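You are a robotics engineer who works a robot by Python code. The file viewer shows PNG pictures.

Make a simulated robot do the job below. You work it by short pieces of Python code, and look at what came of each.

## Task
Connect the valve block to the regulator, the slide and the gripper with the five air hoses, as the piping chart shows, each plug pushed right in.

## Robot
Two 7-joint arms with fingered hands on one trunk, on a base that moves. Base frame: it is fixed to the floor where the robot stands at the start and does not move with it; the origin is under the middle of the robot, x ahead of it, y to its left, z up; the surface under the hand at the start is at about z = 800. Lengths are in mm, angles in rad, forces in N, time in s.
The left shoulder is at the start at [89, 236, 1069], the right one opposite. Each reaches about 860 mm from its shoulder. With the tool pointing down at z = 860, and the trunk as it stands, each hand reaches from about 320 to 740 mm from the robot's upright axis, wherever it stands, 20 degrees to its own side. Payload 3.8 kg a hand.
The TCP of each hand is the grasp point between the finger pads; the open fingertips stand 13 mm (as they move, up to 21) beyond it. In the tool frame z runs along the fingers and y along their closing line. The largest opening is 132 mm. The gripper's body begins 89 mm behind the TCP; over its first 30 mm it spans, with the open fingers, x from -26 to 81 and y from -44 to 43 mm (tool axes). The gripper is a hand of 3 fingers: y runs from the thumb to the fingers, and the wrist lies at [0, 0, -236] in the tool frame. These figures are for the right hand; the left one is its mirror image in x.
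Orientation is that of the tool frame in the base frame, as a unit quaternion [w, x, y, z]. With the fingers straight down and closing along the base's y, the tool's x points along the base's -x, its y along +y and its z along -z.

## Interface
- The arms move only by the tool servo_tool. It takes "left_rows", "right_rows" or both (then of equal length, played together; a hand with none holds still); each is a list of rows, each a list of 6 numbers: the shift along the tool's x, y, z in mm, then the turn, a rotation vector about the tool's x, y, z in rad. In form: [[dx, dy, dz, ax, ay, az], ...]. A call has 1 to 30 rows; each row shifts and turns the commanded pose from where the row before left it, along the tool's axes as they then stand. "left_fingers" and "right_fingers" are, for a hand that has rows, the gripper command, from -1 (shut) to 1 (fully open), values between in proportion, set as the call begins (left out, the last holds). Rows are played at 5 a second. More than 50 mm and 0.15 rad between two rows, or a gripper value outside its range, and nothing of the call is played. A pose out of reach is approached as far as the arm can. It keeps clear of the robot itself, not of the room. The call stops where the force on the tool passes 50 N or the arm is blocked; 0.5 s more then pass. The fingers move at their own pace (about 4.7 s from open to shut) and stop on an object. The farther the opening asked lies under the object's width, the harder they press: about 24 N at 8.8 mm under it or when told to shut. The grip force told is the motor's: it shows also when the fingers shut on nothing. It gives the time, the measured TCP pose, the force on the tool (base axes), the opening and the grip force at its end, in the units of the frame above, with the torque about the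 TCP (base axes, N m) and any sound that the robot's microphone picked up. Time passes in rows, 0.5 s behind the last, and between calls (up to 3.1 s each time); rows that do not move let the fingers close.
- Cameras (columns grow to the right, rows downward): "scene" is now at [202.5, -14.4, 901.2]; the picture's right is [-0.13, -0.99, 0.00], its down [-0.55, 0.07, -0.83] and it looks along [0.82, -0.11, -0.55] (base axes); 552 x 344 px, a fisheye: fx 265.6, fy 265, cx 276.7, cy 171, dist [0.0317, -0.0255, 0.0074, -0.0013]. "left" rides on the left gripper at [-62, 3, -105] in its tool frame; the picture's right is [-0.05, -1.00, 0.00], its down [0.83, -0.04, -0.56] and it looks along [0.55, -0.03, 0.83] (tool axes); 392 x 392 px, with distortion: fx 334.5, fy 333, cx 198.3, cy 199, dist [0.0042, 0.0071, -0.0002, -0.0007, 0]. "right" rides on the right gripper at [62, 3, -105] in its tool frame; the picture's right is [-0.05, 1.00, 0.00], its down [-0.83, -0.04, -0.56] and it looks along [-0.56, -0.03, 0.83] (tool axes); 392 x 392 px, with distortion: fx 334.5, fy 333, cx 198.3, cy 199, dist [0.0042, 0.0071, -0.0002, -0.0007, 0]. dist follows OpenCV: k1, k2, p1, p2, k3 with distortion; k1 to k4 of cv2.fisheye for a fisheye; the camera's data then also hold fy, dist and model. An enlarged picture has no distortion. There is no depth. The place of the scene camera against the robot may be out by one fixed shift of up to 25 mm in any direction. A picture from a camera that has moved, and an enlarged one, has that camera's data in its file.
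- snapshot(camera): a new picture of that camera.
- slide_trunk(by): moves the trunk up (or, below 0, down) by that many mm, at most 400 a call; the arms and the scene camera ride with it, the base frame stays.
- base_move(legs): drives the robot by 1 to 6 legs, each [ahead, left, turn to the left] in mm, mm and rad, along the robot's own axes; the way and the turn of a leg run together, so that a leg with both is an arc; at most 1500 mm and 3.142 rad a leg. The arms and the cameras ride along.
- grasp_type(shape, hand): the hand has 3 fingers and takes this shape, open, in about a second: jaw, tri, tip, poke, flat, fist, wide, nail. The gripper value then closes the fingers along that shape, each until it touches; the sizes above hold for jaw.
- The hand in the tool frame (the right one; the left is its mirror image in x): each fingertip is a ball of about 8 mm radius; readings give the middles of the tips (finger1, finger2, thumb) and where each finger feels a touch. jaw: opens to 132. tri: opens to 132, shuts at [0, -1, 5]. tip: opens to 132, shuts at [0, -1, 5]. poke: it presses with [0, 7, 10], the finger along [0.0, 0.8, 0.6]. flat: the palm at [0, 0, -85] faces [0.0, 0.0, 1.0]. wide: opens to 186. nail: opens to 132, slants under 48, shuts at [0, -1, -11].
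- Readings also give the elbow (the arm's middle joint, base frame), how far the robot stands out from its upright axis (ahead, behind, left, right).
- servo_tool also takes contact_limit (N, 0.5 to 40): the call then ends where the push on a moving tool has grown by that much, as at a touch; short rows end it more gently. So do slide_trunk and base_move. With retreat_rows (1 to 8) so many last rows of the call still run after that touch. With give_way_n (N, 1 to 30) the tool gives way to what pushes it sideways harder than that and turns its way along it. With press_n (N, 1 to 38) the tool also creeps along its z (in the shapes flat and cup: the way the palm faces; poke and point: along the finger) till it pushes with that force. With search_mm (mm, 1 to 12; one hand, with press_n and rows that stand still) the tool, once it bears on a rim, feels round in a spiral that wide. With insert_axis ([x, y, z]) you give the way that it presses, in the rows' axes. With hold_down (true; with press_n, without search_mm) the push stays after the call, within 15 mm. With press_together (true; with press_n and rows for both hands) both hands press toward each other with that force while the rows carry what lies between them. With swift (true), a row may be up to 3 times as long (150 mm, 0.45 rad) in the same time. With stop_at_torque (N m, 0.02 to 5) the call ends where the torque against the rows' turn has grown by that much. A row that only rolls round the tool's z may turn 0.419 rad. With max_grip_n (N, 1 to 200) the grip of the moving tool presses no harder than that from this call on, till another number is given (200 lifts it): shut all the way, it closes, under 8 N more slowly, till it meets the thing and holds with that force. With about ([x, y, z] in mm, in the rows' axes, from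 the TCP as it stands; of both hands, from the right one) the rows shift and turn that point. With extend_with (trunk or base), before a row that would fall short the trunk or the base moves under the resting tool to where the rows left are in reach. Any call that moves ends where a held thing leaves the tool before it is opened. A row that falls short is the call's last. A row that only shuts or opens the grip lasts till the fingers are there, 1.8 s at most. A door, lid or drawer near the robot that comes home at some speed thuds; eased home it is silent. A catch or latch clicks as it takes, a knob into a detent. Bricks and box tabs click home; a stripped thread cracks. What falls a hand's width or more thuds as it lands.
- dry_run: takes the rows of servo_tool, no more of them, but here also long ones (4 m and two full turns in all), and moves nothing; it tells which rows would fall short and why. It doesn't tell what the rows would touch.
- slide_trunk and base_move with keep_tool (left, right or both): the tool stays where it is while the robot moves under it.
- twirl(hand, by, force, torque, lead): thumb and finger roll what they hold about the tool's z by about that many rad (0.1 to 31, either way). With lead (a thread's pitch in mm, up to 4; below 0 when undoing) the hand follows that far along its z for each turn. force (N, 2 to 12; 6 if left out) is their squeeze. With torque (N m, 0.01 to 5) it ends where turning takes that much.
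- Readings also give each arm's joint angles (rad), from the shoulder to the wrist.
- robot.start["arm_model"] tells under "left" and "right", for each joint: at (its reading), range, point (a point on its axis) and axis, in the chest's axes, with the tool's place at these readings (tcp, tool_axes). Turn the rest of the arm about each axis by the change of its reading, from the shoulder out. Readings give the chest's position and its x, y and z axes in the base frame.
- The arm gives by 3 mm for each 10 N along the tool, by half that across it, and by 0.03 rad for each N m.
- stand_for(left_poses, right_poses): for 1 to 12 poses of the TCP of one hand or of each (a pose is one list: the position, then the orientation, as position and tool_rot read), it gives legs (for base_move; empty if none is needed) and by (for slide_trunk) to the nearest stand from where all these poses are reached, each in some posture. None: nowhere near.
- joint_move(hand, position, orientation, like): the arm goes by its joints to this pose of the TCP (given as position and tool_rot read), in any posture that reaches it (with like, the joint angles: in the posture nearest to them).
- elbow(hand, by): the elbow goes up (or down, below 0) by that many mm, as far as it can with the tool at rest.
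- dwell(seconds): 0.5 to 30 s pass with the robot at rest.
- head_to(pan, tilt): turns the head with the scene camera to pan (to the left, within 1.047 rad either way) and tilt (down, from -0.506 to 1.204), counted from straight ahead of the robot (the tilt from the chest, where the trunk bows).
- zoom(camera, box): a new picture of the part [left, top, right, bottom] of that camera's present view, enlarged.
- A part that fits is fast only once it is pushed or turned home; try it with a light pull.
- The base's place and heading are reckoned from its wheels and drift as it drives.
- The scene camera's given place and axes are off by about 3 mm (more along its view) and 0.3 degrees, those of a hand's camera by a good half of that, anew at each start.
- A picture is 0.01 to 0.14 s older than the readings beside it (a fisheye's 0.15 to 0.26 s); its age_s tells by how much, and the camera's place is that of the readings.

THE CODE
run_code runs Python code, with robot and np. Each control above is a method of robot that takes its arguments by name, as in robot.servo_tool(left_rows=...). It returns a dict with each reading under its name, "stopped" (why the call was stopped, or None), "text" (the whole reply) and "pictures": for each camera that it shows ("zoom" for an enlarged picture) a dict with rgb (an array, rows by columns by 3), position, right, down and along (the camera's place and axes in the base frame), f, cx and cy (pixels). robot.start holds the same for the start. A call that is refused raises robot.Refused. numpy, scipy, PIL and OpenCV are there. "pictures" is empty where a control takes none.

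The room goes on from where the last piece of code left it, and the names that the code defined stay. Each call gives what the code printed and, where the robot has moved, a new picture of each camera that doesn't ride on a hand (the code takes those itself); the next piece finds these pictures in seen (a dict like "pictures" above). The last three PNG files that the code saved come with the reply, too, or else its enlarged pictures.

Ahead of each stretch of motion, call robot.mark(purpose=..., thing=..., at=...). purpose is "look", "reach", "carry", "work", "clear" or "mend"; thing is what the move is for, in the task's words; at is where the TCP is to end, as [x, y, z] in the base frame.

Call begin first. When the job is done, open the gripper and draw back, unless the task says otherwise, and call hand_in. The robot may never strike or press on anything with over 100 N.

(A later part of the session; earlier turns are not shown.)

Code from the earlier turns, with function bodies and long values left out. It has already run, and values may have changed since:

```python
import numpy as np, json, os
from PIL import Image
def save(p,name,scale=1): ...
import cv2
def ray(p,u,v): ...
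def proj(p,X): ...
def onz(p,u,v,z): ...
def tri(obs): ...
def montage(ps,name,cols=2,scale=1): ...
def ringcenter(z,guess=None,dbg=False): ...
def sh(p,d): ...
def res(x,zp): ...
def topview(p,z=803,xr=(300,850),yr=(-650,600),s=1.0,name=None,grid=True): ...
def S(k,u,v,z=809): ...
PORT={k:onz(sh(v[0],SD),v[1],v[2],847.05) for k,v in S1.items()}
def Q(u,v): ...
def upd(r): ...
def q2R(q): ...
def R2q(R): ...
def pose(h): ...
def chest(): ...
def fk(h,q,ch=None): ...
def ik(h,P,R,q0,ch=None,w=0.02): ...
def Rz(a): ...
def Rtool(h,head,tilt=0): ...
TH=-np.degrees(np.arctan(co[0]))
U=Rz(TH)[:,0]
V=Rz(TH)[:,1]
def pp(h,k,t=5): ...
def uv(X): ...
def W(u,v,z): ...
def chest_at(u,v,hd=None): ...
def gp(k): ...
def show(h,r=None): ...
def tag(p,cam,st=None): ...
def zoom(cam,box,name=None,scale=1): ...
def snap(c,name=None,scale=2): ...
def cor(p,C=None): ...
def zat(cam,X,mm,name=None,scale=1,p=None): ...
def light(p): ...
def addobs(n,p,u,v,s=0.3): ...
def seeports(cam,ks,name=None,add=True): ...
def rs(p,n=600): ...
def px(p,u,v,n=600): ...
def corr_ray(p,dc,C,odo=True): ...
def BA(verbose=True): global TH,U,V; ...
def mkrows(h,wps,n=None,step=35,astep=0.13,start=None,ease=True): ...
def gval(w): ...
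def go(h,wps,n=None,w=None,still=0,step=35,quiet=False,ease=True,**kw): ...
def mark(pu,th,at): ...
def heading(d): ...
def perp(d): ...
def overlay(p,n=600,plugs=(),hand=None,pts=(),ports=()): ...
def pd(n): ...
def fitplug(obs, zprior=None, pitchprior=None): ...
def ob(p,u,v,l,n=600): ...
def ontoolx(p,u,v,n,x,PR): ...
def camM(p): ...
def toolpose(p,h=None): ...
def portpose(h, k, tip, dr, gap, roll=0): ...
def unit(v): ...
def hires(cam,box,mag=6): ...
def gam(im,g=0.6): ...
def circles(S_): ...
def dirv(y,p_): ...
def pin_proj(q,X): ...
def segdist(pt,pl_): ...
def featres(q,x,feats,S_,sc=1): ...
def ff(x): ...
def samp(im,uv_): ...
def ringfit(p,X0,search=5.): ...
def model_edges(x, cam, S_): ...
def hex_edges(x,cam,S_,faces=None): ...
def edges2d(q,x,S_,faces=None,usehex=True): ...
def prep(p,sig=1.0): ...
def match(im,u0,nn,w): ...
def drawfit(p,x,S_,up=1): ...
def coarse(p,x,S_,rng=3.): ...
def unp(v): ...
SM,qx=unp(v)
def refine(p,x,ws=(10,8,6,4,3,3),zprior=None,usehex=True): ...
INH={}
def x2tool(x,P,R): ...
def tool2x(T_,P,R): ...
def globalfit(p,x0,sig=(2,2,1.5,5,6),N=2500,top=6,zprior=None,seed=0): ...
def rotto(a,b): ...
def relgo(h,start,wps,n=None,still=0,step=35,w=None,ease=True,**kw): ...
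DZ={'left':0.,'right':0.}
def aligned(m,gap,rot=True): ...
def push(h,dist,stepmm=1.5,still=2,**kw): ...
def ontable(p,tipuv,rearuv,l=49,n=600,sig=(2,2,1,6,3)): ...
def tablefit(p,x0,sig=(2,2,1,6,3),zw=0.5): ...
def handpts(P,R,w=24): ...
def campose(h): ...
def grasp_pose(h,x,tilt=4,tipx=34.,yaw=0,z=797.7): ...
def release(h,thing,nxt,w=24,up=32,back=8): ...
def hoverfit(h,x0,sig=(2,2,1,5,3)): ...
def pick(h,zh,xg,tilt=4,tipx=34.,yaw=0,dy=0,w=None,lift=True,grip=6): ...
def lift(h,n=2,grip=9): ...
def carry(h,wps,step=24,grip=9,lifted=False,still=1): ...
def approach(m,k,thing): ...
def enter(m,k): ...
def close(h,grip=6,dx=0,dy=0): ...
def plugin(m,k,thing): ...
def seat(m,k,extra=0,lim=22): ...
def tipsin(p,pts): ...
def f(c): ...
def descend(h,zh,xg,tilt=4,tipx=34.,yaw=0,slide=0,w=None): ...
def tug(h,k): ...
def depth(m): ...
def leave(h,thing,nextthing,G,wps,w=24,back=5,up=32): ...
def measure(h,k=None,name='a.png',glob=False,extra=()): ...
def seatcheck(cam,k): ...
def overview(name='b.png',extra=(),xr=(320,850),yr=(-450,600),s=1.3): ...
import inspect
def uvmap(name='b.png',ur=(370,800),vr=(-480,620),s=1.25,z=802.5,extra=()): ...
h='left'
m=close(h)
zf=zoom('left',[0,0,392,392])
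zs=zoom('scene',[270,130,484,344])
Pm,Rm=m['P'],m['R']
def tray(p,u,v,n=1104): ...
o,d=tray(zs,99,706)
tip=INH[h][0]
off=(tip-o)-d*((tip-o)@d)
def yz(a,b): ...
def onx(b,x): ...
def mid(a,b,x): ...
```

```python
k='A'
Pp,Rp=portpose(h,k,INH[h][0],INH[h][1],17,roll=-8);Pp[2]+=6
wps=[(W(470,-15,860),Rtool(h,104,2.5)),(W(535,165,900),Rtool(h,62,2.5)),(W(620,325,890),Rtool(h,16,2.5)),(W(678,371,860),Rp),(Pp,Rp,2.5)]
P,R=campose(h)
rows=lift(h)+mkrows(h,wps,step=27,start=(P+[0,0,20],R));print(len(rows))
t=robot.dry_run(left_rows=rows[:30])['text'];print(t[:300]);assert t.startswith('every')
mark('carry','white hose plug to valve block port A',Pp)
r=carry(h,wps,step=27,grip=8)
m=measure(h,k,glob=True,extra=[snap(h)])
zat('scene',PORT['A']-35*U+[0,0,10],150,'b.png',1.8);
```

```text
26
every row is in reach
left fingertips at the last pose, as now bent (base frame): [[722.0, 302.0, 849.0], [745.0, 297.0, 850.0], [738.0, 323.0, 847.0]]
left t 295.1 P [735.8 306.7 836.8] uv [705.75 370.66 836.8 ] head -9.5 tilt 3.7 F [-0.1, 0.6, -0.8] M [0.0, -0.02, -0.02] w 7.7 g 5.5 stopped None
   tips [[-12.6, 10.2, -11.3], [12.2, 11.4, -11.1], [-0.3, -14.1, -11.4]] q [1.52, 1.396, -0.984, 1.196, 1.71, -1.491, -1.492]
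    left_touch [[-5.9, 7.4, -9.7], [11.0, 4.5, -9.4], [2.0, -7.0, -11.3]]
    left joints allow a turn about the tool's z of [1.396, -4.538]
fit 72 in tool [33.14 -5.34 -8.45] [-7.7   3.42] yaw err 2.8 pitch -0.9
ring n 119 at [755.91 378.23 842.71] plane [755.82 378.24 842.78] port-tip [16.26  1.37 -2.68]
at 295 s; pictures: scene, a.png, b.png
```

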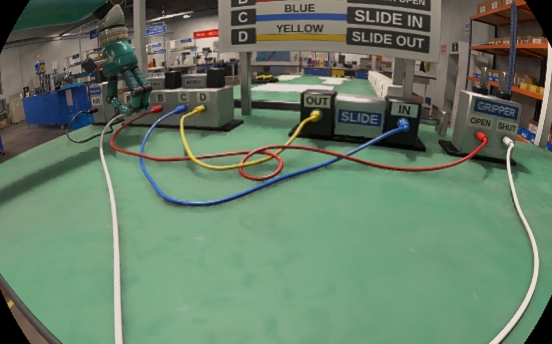

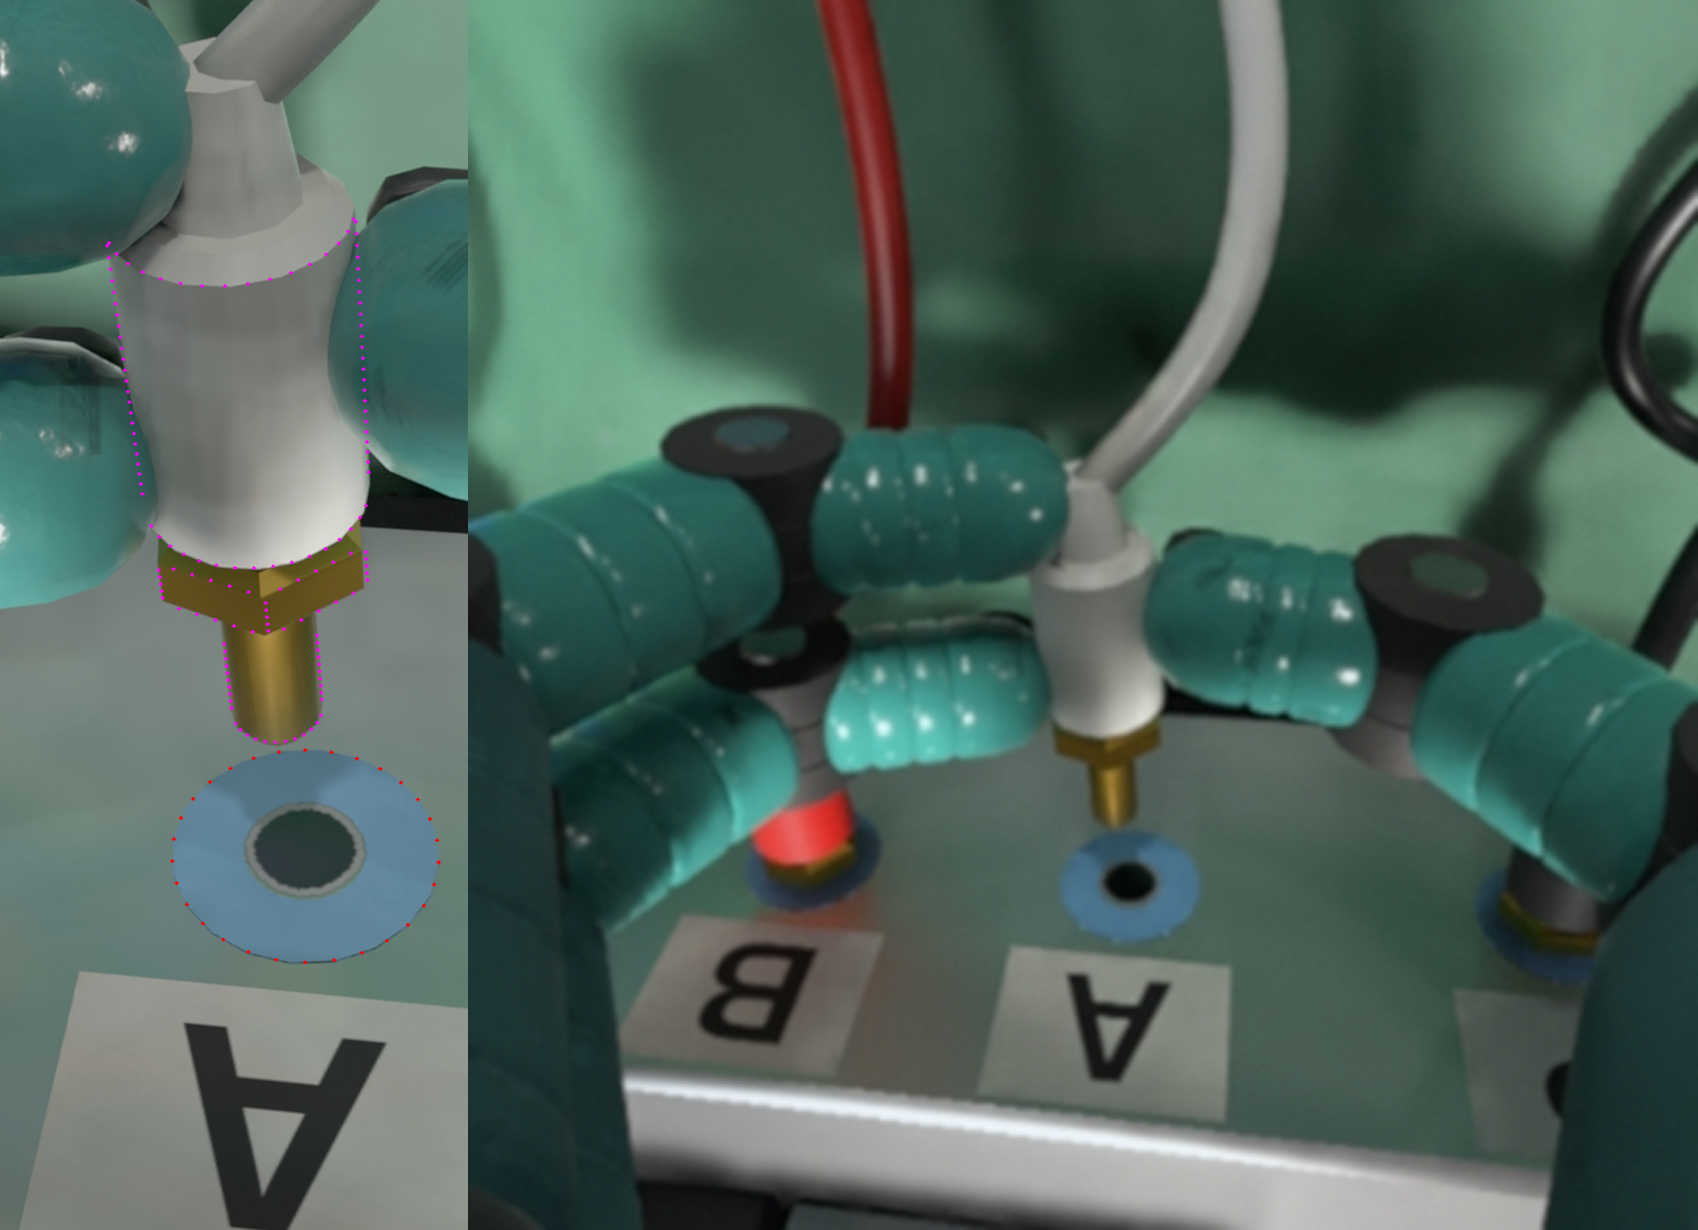

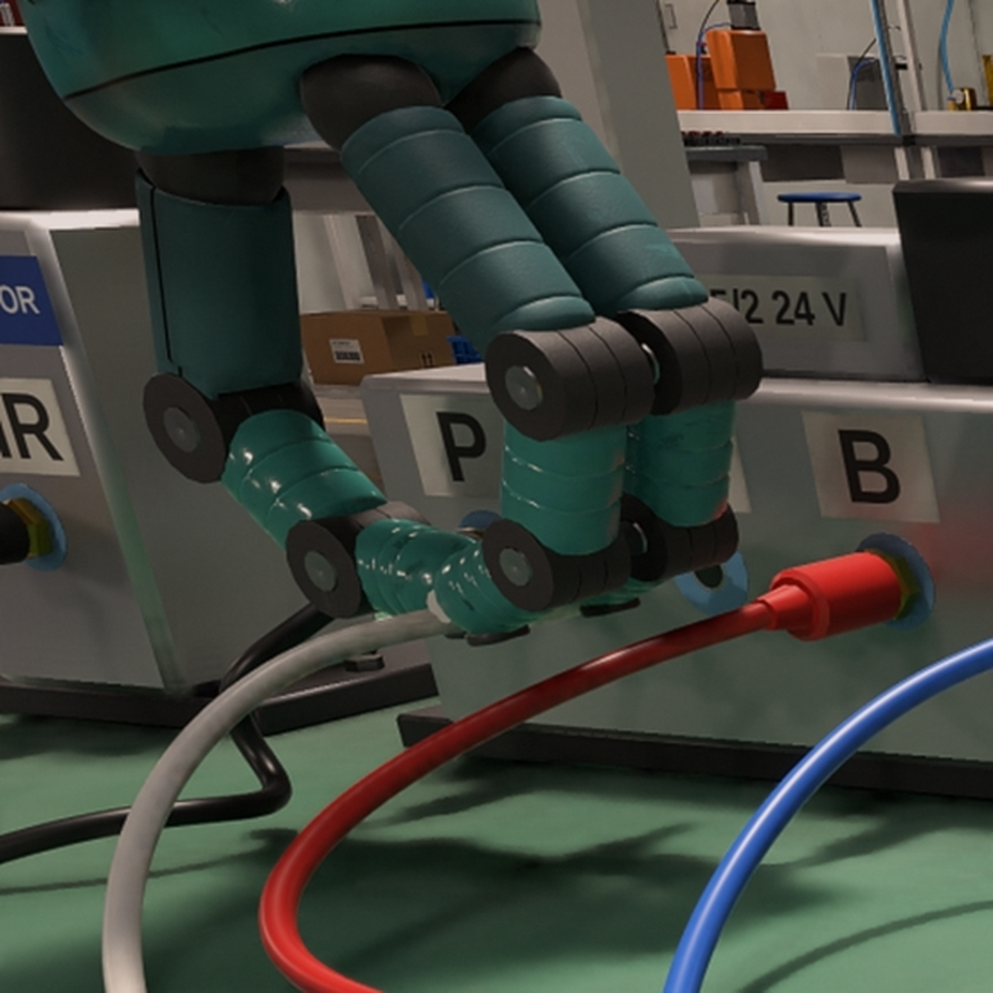

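```python
def clr(P,R,X):
    out=[]
    for K,dr,rr,dv in (((0,-35.25,-17.8),(0,-.58,-.81),9.3,55.2),((12,33.1,-14.7),(0,.55,-.83),8.2,-45.3)):
        pts=P+(np.array(K)+np.linspace(0,33,34)[:,None]*np.array(dr))@R.T-(X+dv*V)
        out.append(np.hypot(pts@V,pts[:,2]).min()-rr-7)
    return np.round(out,1)
m2=dict(m);m2['d']=unit(m['d']+[0,0,np.radians(1.5)])
print(clr(*aligned(m,-10),m['X']),clr(*aligned(m2,-10),m['X']),DZ)
PORT['A']=np.array(m['ring']['c'])
m=approach(m2,k,'white hose plug into valve block port A')
print(clr(m['P'],m['R'],m['X']),clr(*aligned(m,-5,False),m['X']))
zat('scene',PORT['A']-25*U+[0,0,5],125,'b.png',1.8);
```

```text
[ 0.2 -0.6] [ 0.7 -0.2] {'left': -0.2, 'right': 0.0}
left t 296.1 P [750.  308.1 835.3] uv [719.77 373.31 835.3 ] head -12.6 tilt 3.1 F [-0.1, 0.4, 0.0] M [0.03, -0.02, 0.02] w 7.7 g 5.7 stopped None
   tips [[-12.6, 10.2, -11.3], [12.2, 11.4, -11.1], [-0.3, -14.1, -11.4]] q [1.557, 1.33, -0.991, 1.072, 1.693, -1.529, -1.597]
    left_touch [[-6.2, 7.1, -9.7], [11.4, 4.6, -9.0], [1.4, -6.9, -10.6]]
    left joints allow a turn about the tool's z of [1.396, -4.538]
fit 67 in tool [33.38 -5.37 -8.35] [-7.72  3.11] yaw err -0.1 pitch -1.1
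ring n 89 at [755.1  378.2  844.81] plane [755.82 378.07 844.14] port-tip [ 1.78 -0.07 -0.01]
[0.7 0.2] [0.6 0. ]
at 296 s; pictures: scene, a.png, b.png
```

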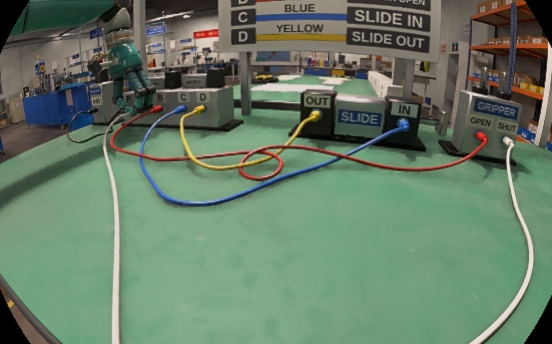

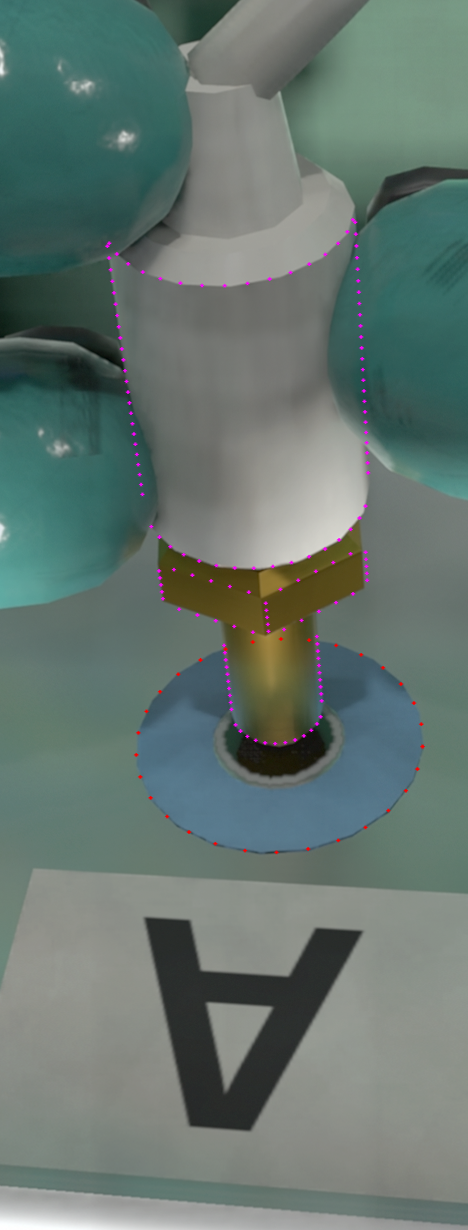

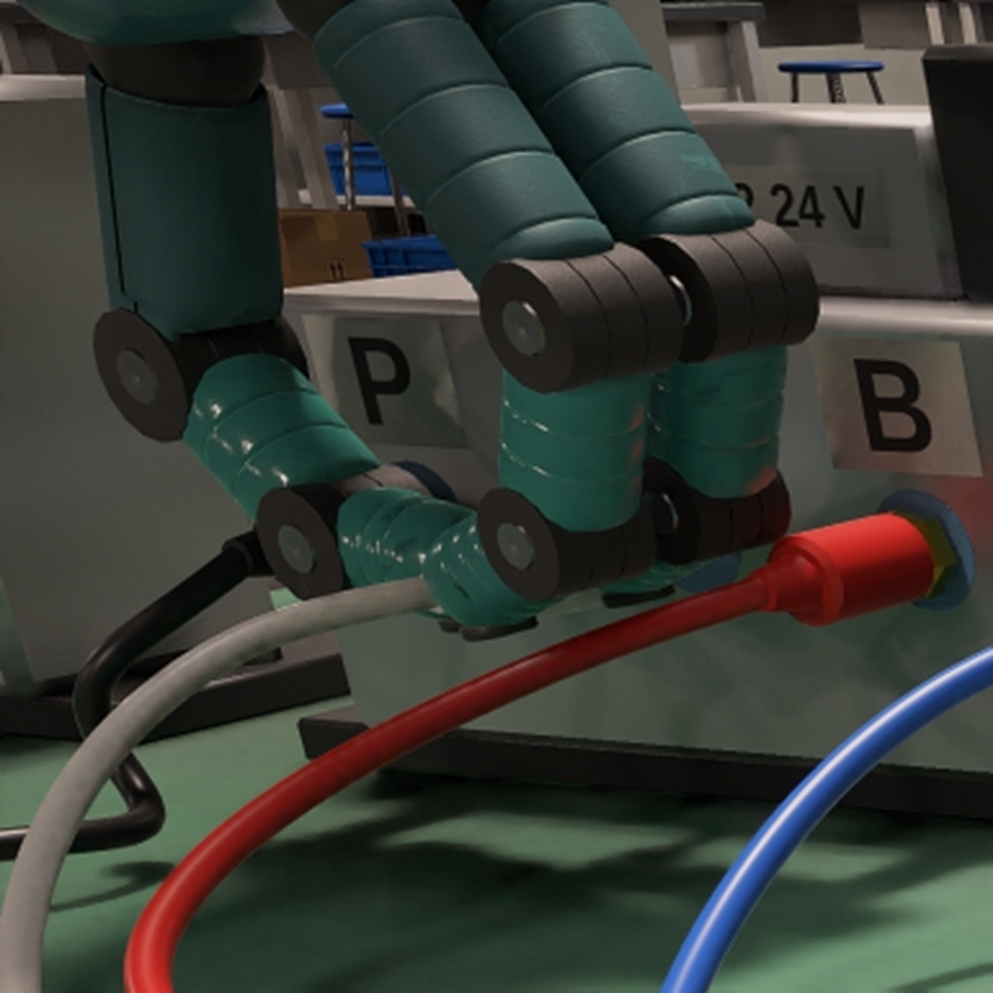

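```python
m=enter(m,k);e=uv(m['X']-m['x'][:3]);print(clr(m['P'],m['R'],m['X']))
if depth(m)>2.8 and abs(e[1])<0.8 and abs(e[2])<1.6:
    m,r=seat(m,k)
    if depth(m)>13 and 'snap' in str(r.get('heard')): m=tug(h,k)
zat('scene',PORT['A']-25*U+[0,0,5],125,'c.png',1.8);
```

```text
left t 297.6 P [754.5 309.8 834.4] uv [724.1 375.4 834.4] head -12.6 tilt 3.1 F [-2.9, 0.5, 0.0] M [0.02, -0.02, 0.0] w 7.1 g 8.0 stopped None
   tips [[-12.6, 10.2, -11.3], [12.2, 11.4, -11.1], [0.7, -12.7, -12.0]] q [1.569, 1.309, -0.993, 1.037, 1.682, -1.534, -1.611]
    left_touch [[-5.7, 7.3, -10.1], [11.3, 4.7, -9.9], [0.4, -7.3, -11.8]]
    left joints allow a turn about the tool's z of [1.396, -4.538]
fit 63 in tool [33.62 -5.84 -7.83] [-8.6   3.43] yaw err 0.6 pitch -1.5
ring n 67 at [755.93 376.79 844.45] plane [755.82 376.81 844.56] port-tip [-3.26  0.24  0.71]
depth 2.94
[ 1.  -0.3]
left t 300.0 P [765.3 308.4 835.4] uv [734.98 374.97 835.4 ] head -12.8 tilt 2.7 F [-28.5, 0.7, 2.7] M [-0.05, -0.25, -0.07] w 5.9 g 13.8 stopped None
   tips [[-12.6, 10.2, -11.3], [12.2, 11.4, -11.1], [-0.1, -12.0, -12.9]] q [1.606, 1.244, -1.0, 0.918, 1.656, -1.559, -1.665]
    left_mean force [-26.88, -0.32, 2.8]
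    left_touch [[-7.1, 6.3, -6.9], [10.7, 5.6, -10.2], [1.3, -5.3, -10.7]]
    right_mean force [-0.11, 0.03, -0.1]
    left joints allow a turn about the tool's z of [1.222, -4.712]
    heard snap
fit 26 in tool [ 26.78  -6.11 -13.43] [-10.71   6.82] yaw err 2.1 pitch -5.7
ring n 44 at [755.24 378.21 844.16] plane [755.82 378.08 843.52] port-tip [-6.79 -3.24 -4.21]
pushed 19.540201053717123 depth 11.99
at 300 s; pictures: scene, b.png, a.png, c.png
```

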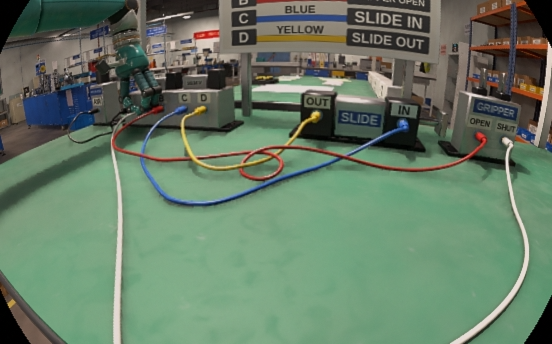

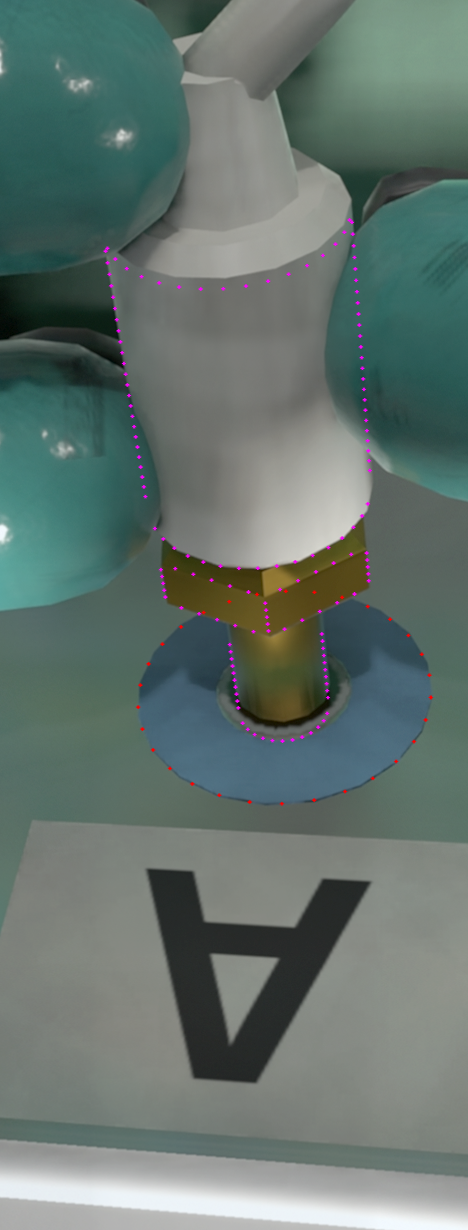

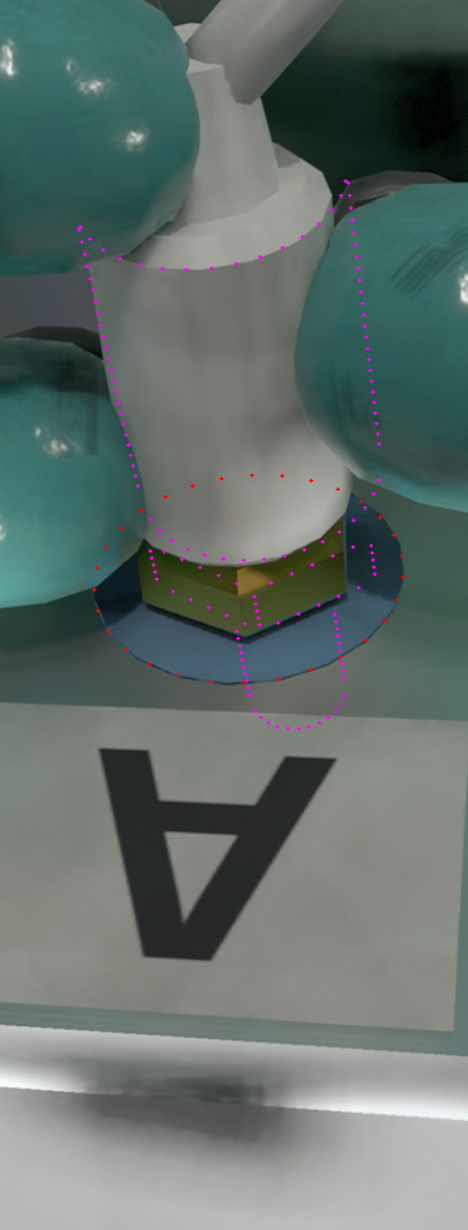

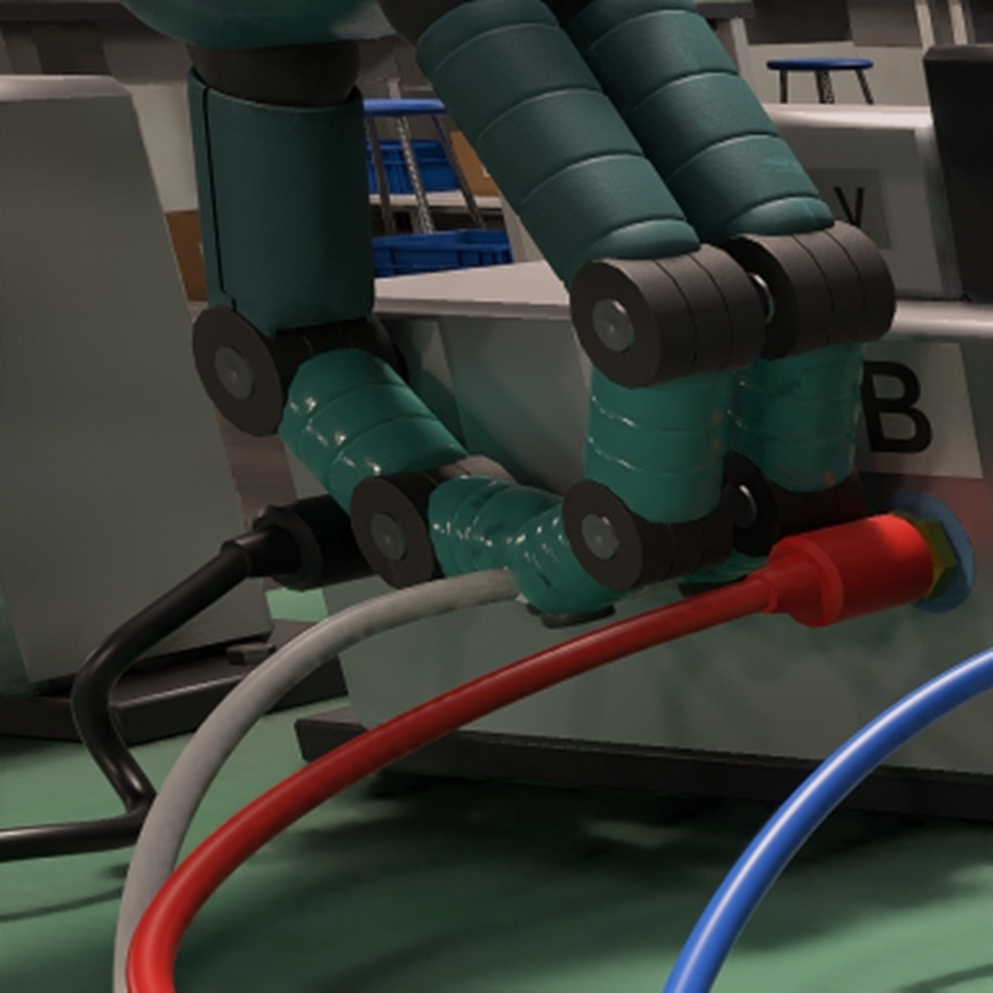

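```python
r=push(h,-13.0,stepmm=3.2,still=2)
INH[h]=(np.array([33.9,-5.2,-8.0]),unit([1,np.tan(np.radians(-8.3)),np.tan(np.radians(3))]),INH[h][2])
m=measure(h,k);print('depth',depth(m),clr(m['P'],m['R'],m['X']))
```

```text
left t 301.3 P [763.6 308.4 833.8] uv [733.29 374.82 833.8 ] head -12.6 tilt 3.3 F [2.7, 0.9, 1.4] M [0.01, 0.03, -0.01] w 5.8 g 14.1 stopped None
   tips [[-11.1, 9.1, -11.9], [12.2, 11.4, -11.1], [-0.1, -12.0, -12.9]] q [1.587, 1.274, -0.988, 0.974, 1.663, -1.545, -1.637]
    left_mean force [2.06, 1.61, 1.48]
    left_touch [[-5.5, 8.9, -10.4], [10.5, 5.2, -9.8], [0.9, -6.3, -11.0]]
    right_mean force [-0.23, 0.55, 0.11]
    left joints allow a turn about the tool's z of [1.222, -4.538]
fit 58 in tool [34.33 -5.72 -8.93] [-9.2   0.81] yaw err 1.7 pitch 1.2
ring n 47 at [754.37 377.42 844.37] plane [755.82 377.12 842.81] port-tip [-12.61  -0.56  -1.52]
depth 13.74 [1. 1.]
at 301 s; pictures: scene, a.png
```

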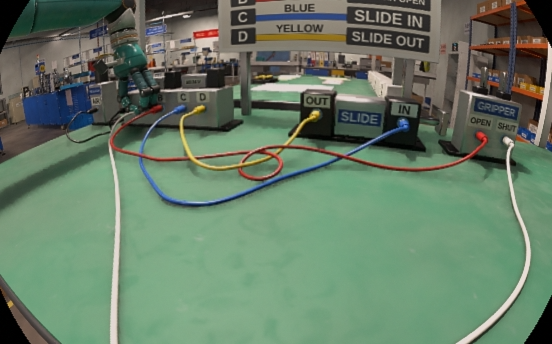

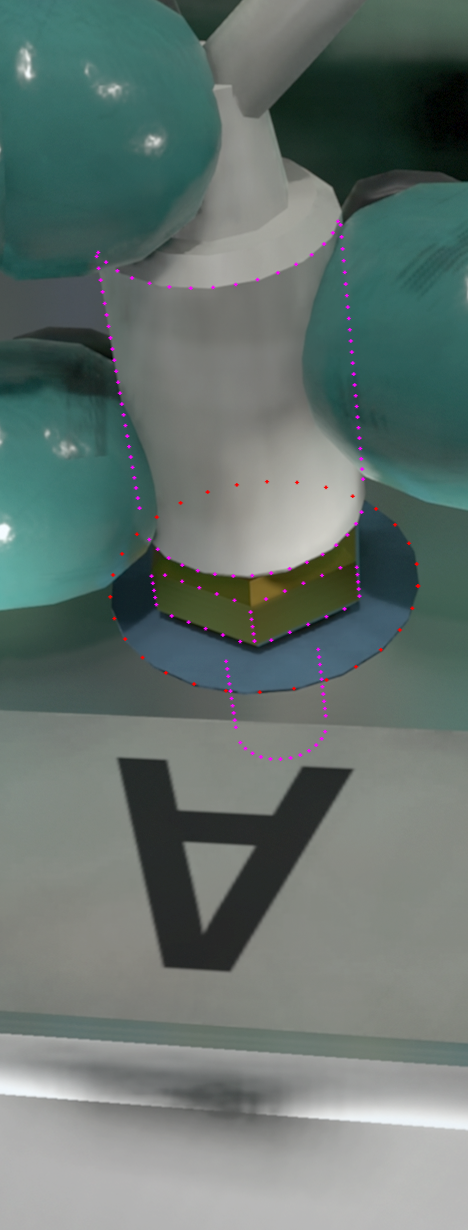

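```python
Pend=W(560,370,965)
mark('clear','white hose plug in port A',Pend)
r=upd(robot.servo_tool(left_rows=[[0.5,0,-1.0,0,0,0],[0.3,0,-1.2,0,0,0],[0,0,-1.5,0,0,0]],left_fingers=gval(20)));show(h,r)
F=np.linalg.norm(r['left_wrist_force']);print(F,r['left_gripper_width'])
if F<4 and r['left_gripper_width']>17:
    P,R=campose(h)
    r=relgo(h,(P,R),[(P-14*R[:,2],None,2),(P-32*R[:,2]-6*U,None,1.5),(W(660,372,925),Rtool(h,-8,2)),(Pend,Rtool(h,TH,0))],step=30,ease=False,w=None)
snap('scene','a.png',2.5);
```

```text
left t 302.4 P [763.3 308.4 838. ] uv [732.99 374.79 838.  ] head -12.5 tilt 3.1 F [-0.6, -1.9, 1.6] M [0.06, 0.0, 0.0] w 20.1 g 0.0 stopped None
   tips [[-11.6, 18.8, -10.8], [12.3, 18.3, -11.2], [-0.5, -19.0, -11.9]] q [1.59, 1.278, -0.986, 0.979, 1.663, -1.552, -1.634]
    left_touch [None, None, [-2.0, -50.1, -16.9]]
    left joints allow a turn about the tool's z of [1.222, -4.538]
2.5553864678361276 20.1
left t 305.1 P [588.4 319.  963.9] uv [557.84 369.86 963.9 ] head -5.3 tilt -0.1 F [-0.4, 0.0, 0.1] M [0.01, 0.0, 0.01] w 20.7 g 0.0 stopped None
   tips [[-11.8, 18.0, -10.8], [12.3, 18.3, -11.2], [-0.5, -19.0, -11.9]] q [1.576, 1.864, -0.902, 1.815, 1.871, -1.679, -1.145]
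    left joints allow a turn about the tool's z of [1.745, -4.014]
at 305 s; pictures: scene, a.png
```

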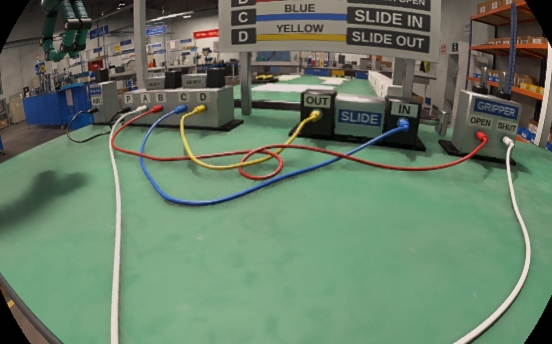

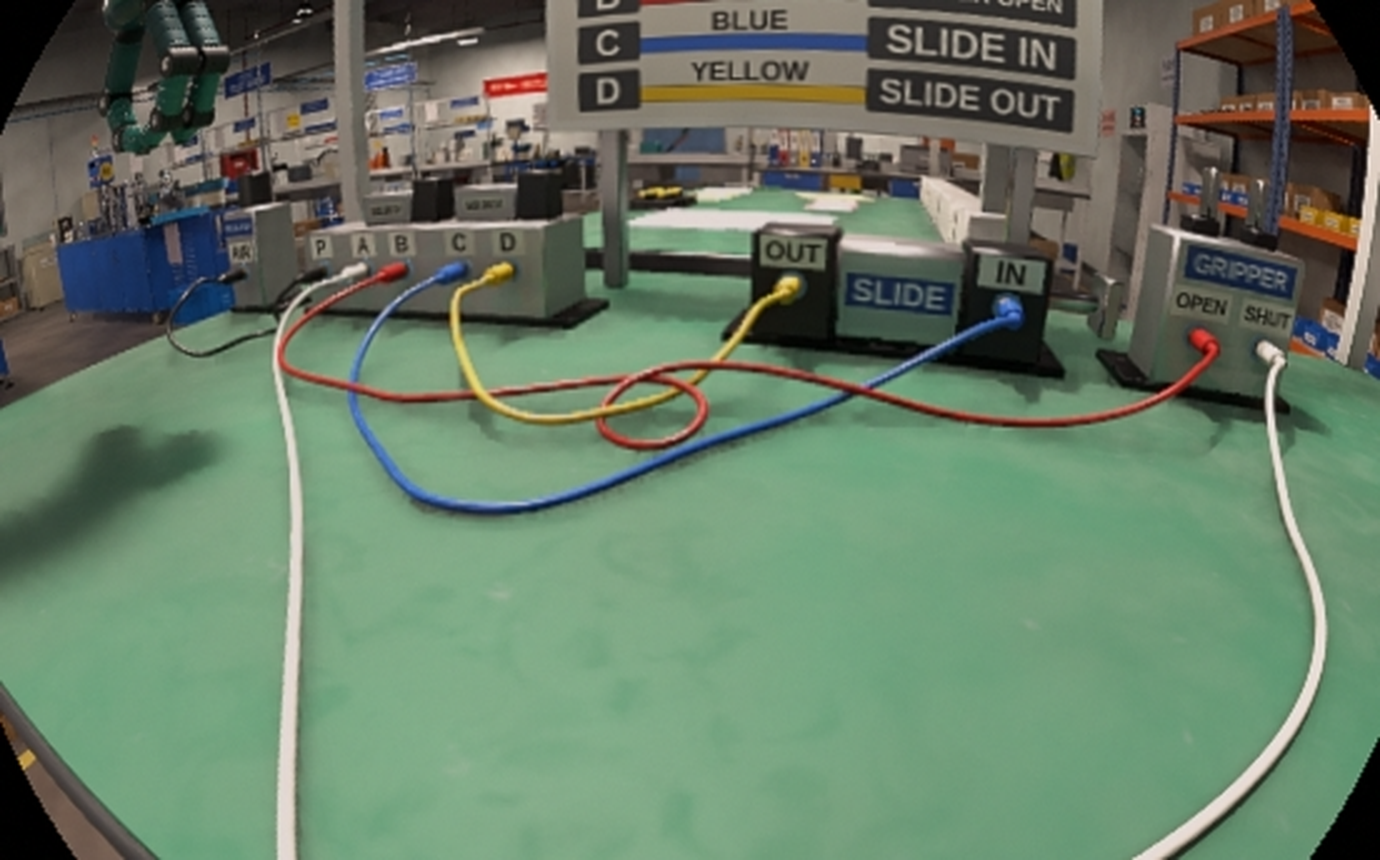

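```python
ims=[]
for k_ in ['AIR','P','A','B','C','D','OUT','IN','OPEN','SHUT']:
    try: seatcheck('scene',k_)
    except Exception as e: print(k_,e)
    z=zat('scene',PORT[k_]-14*U+[0,0,8],72);ims.append(cv2.resize(np.ascontiguousarray(z['rgb']),(380,380),interpolation=cv2.INTER_AREA))
Image.fromarray(np.concatenate([np.concatenate(ims[:5],1),np.concatenate(ims[5:],1)],0)).save('a.png')
ims=[]
for k_ in ['P','A','B','C','D']:
    try:
        z=zat('left',PORT[k_]-10*U+[0,0,5],56);ims.append(cv2.resize(np.ascontiguousarray(z['rgb'][::-1,::-1]),(380,380)))
    except Exception as e: print(k_,e)
Image.fromarray(np.concatenate(ims,1)).save('b.png')
snap('left','c.png',2);
```

```text
AIR scene score 89 depth 13.96 yaw 1.0 pitch -0.6
P scene score 87 depth 13.52 yaw -1.1 pitch 1.2
A scene score 94 depth 14.20 yaw 1.5 pitch 0.7
B scene score 106 depth 13.96 yaw 0.5 pitch 0.1
C scene score 26 depth 9.98 yaw 1.4 pitch -1.2
D scene score 107 depth 14.14 yaw 0.7 pitch 0.2
OUT scene score 84 depth 13.70 yaw 0.1 pitch -0.0
IN scene score 71 depth 13.85 yaw 0.1 pitch 0.3
OPEN scene score 93 depth 13.69 yaw -0.3 pitch 0.7
SHUT scene score 91 depth 14.01 yaw -1.2 pitch 0.2
at 305 s; pictures: a.png, b.png, c.png
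```

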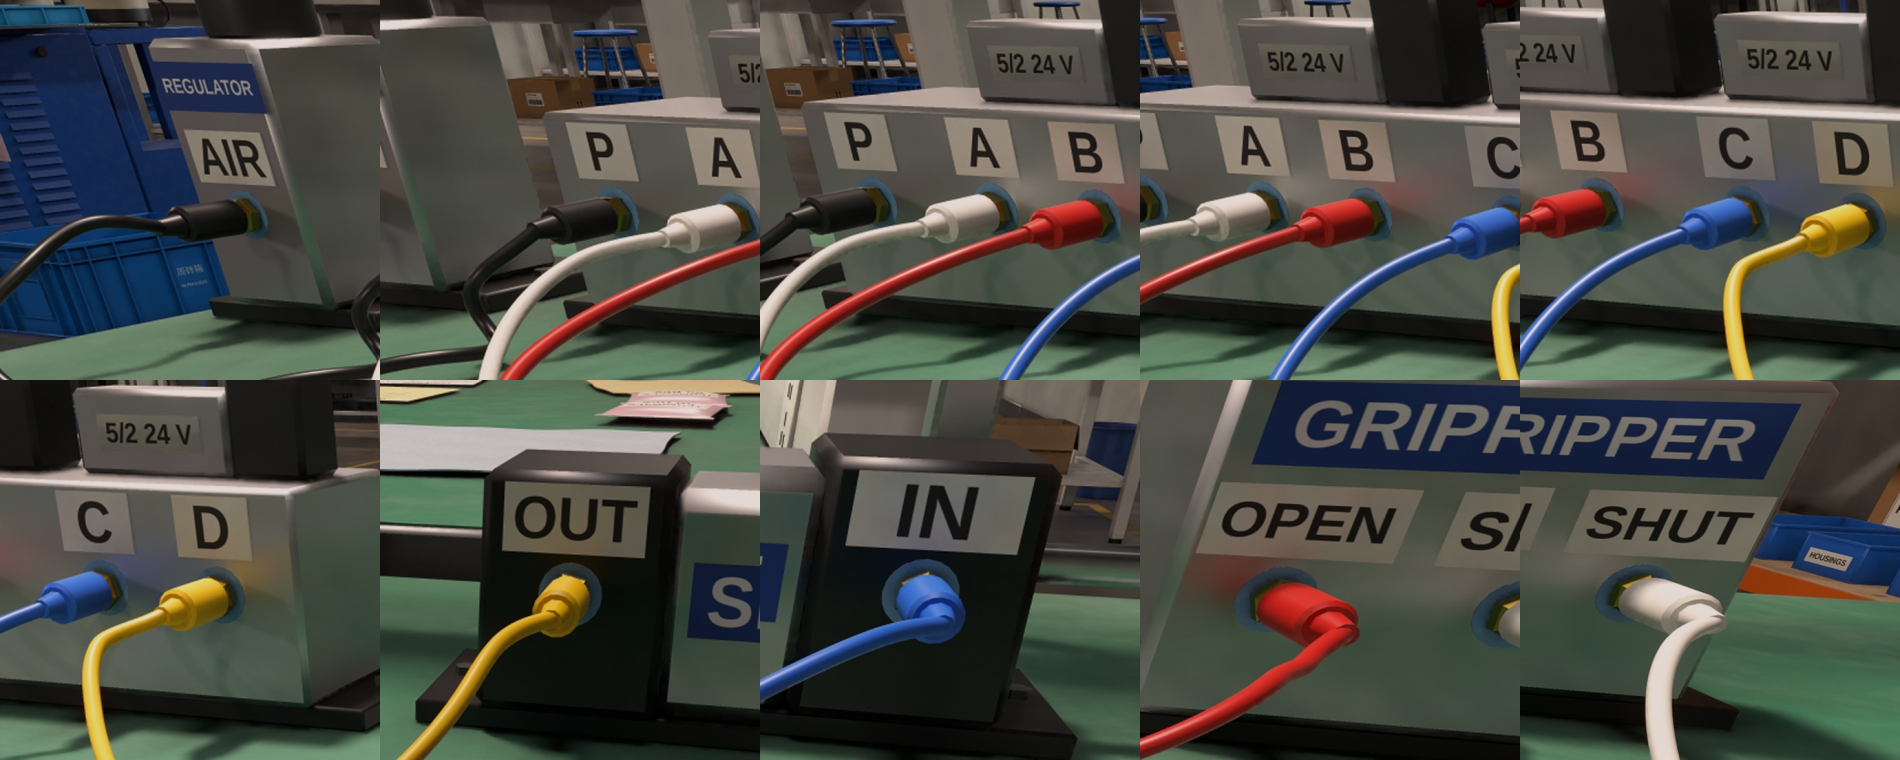

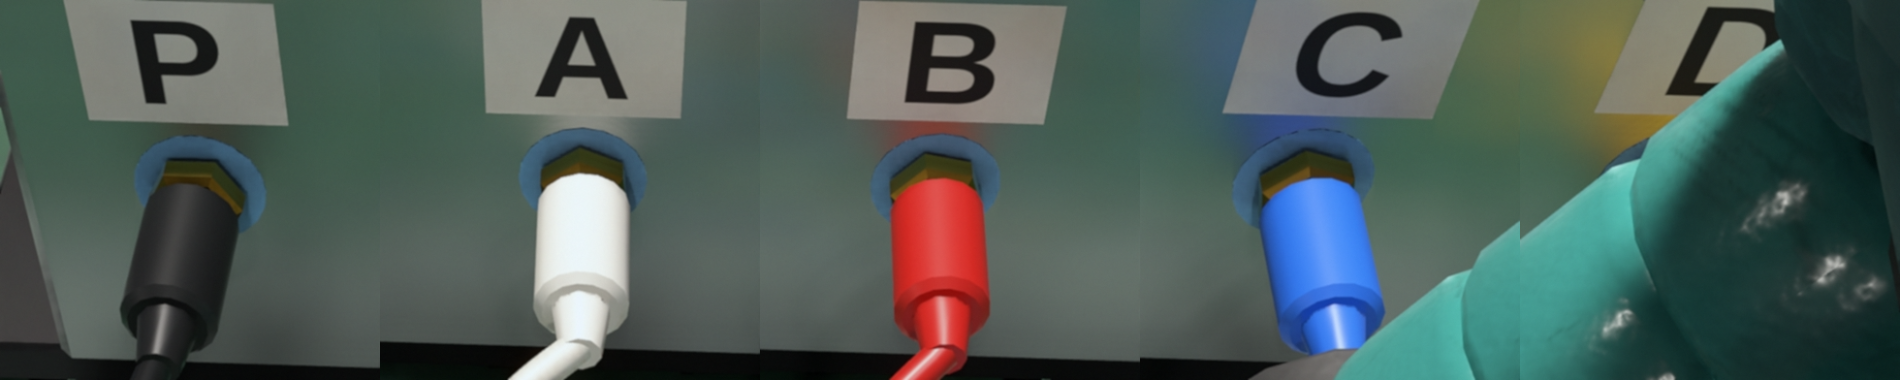

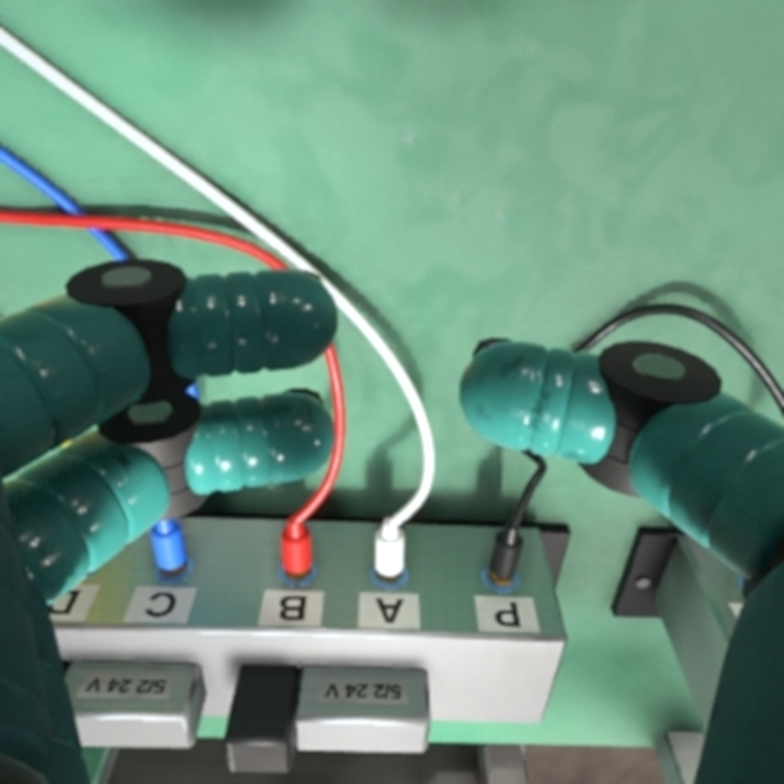

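```python
src=inspect.getsource(seatcheck).replace('def seatcheck(cam,k):','def seatcheck2(cam,k,c0=None):').replace("c=PORT[k]\n","c=PORT[k] if c0 is None else c0\n").replace("((5,.25,.4),","((5 if c0 is None else .75,.25,.4),").replace("return drawfit(","return c,drawfit(")
exec(src)
out=[]
for cam in ('scene','left'):
    cB,_=seatcheck2(cam,'B')
    for k_ in ('C','P'):
        c,im=seatcheck2(cam,k_,cB+PORT[k_]-PORT['B']-U*((PORT[k_]-PORT['B'])@U));out.append(cv2.resize(im,(450,450)))
Image.fromarray(np.concatenate(out,1)).save('a.png')
```

```text
B scene score 107 depth 13.96 yaw 0.5 pitch 0.1
C scene score 116 depth 14.14 yaw 1.0 pitch 0.7
P scene score 88 depth 13.51 yaw -1.0 pitch 1.3
B left score 96 depth 13.82 yaw 0.1 pitch 0.3
C left score 96 depth 13.86 yaw 0.9 pitch 0.9
P left score 94 depth 13.37 yaw -1.5 pitch 0.8
at 305 s; pictures: a.png
```

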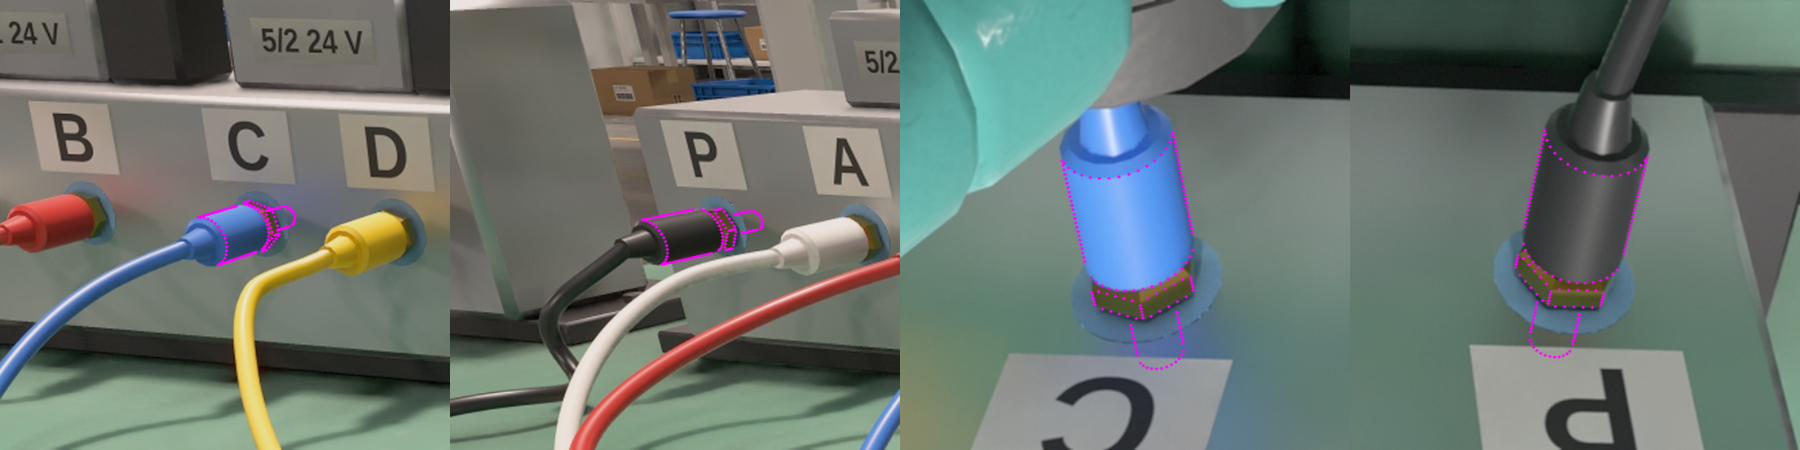

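```python
rows_=[]
for cam,ks in (('scene',['AIR','P','A','B']),('left',['C','P','A','B'])):
    ims=[]
    for k_ in ks:
        z=zat(cam,PORT[k_]-4*U,24 if cam=='scene' else 30);im=z['rgb'] if cam=='scene' else z['rgb'][::-1,::-1]
        im=(255*(im/255.)**0.6).astype(np.uint8);ims.append(cv2.resize(np.ascontiguousarray(im),(460,460),interpolation=cv2.INTER_CUBIC))
    rows_.append(np.concatenate(ims,1))
Image.fromarray(np.concatenate(rows_,0)).save('a.png');print(SM)
```

```text
{'l1': np.float64(1.103769918749314), 'rp': np.float64(2.9660236384789997), 'lh1': 14.8, 'lh2': 18.05, 'Rh': 7.1, 'lb1': 20.05, 'lb2': 39.85, 'lb3': np.float64(40.68268258172017), 'r3': np.float64(5.708772698951303), 'r4': np.float64(4.071002744032403), 'lb4': np.float64(48.79564519816503), 'r5': np.float64(2.719845242343064), 'rb': 6.76, 'r0': np.float64(1.7935061548127462)}
at 305 s; pictures: a.png
```

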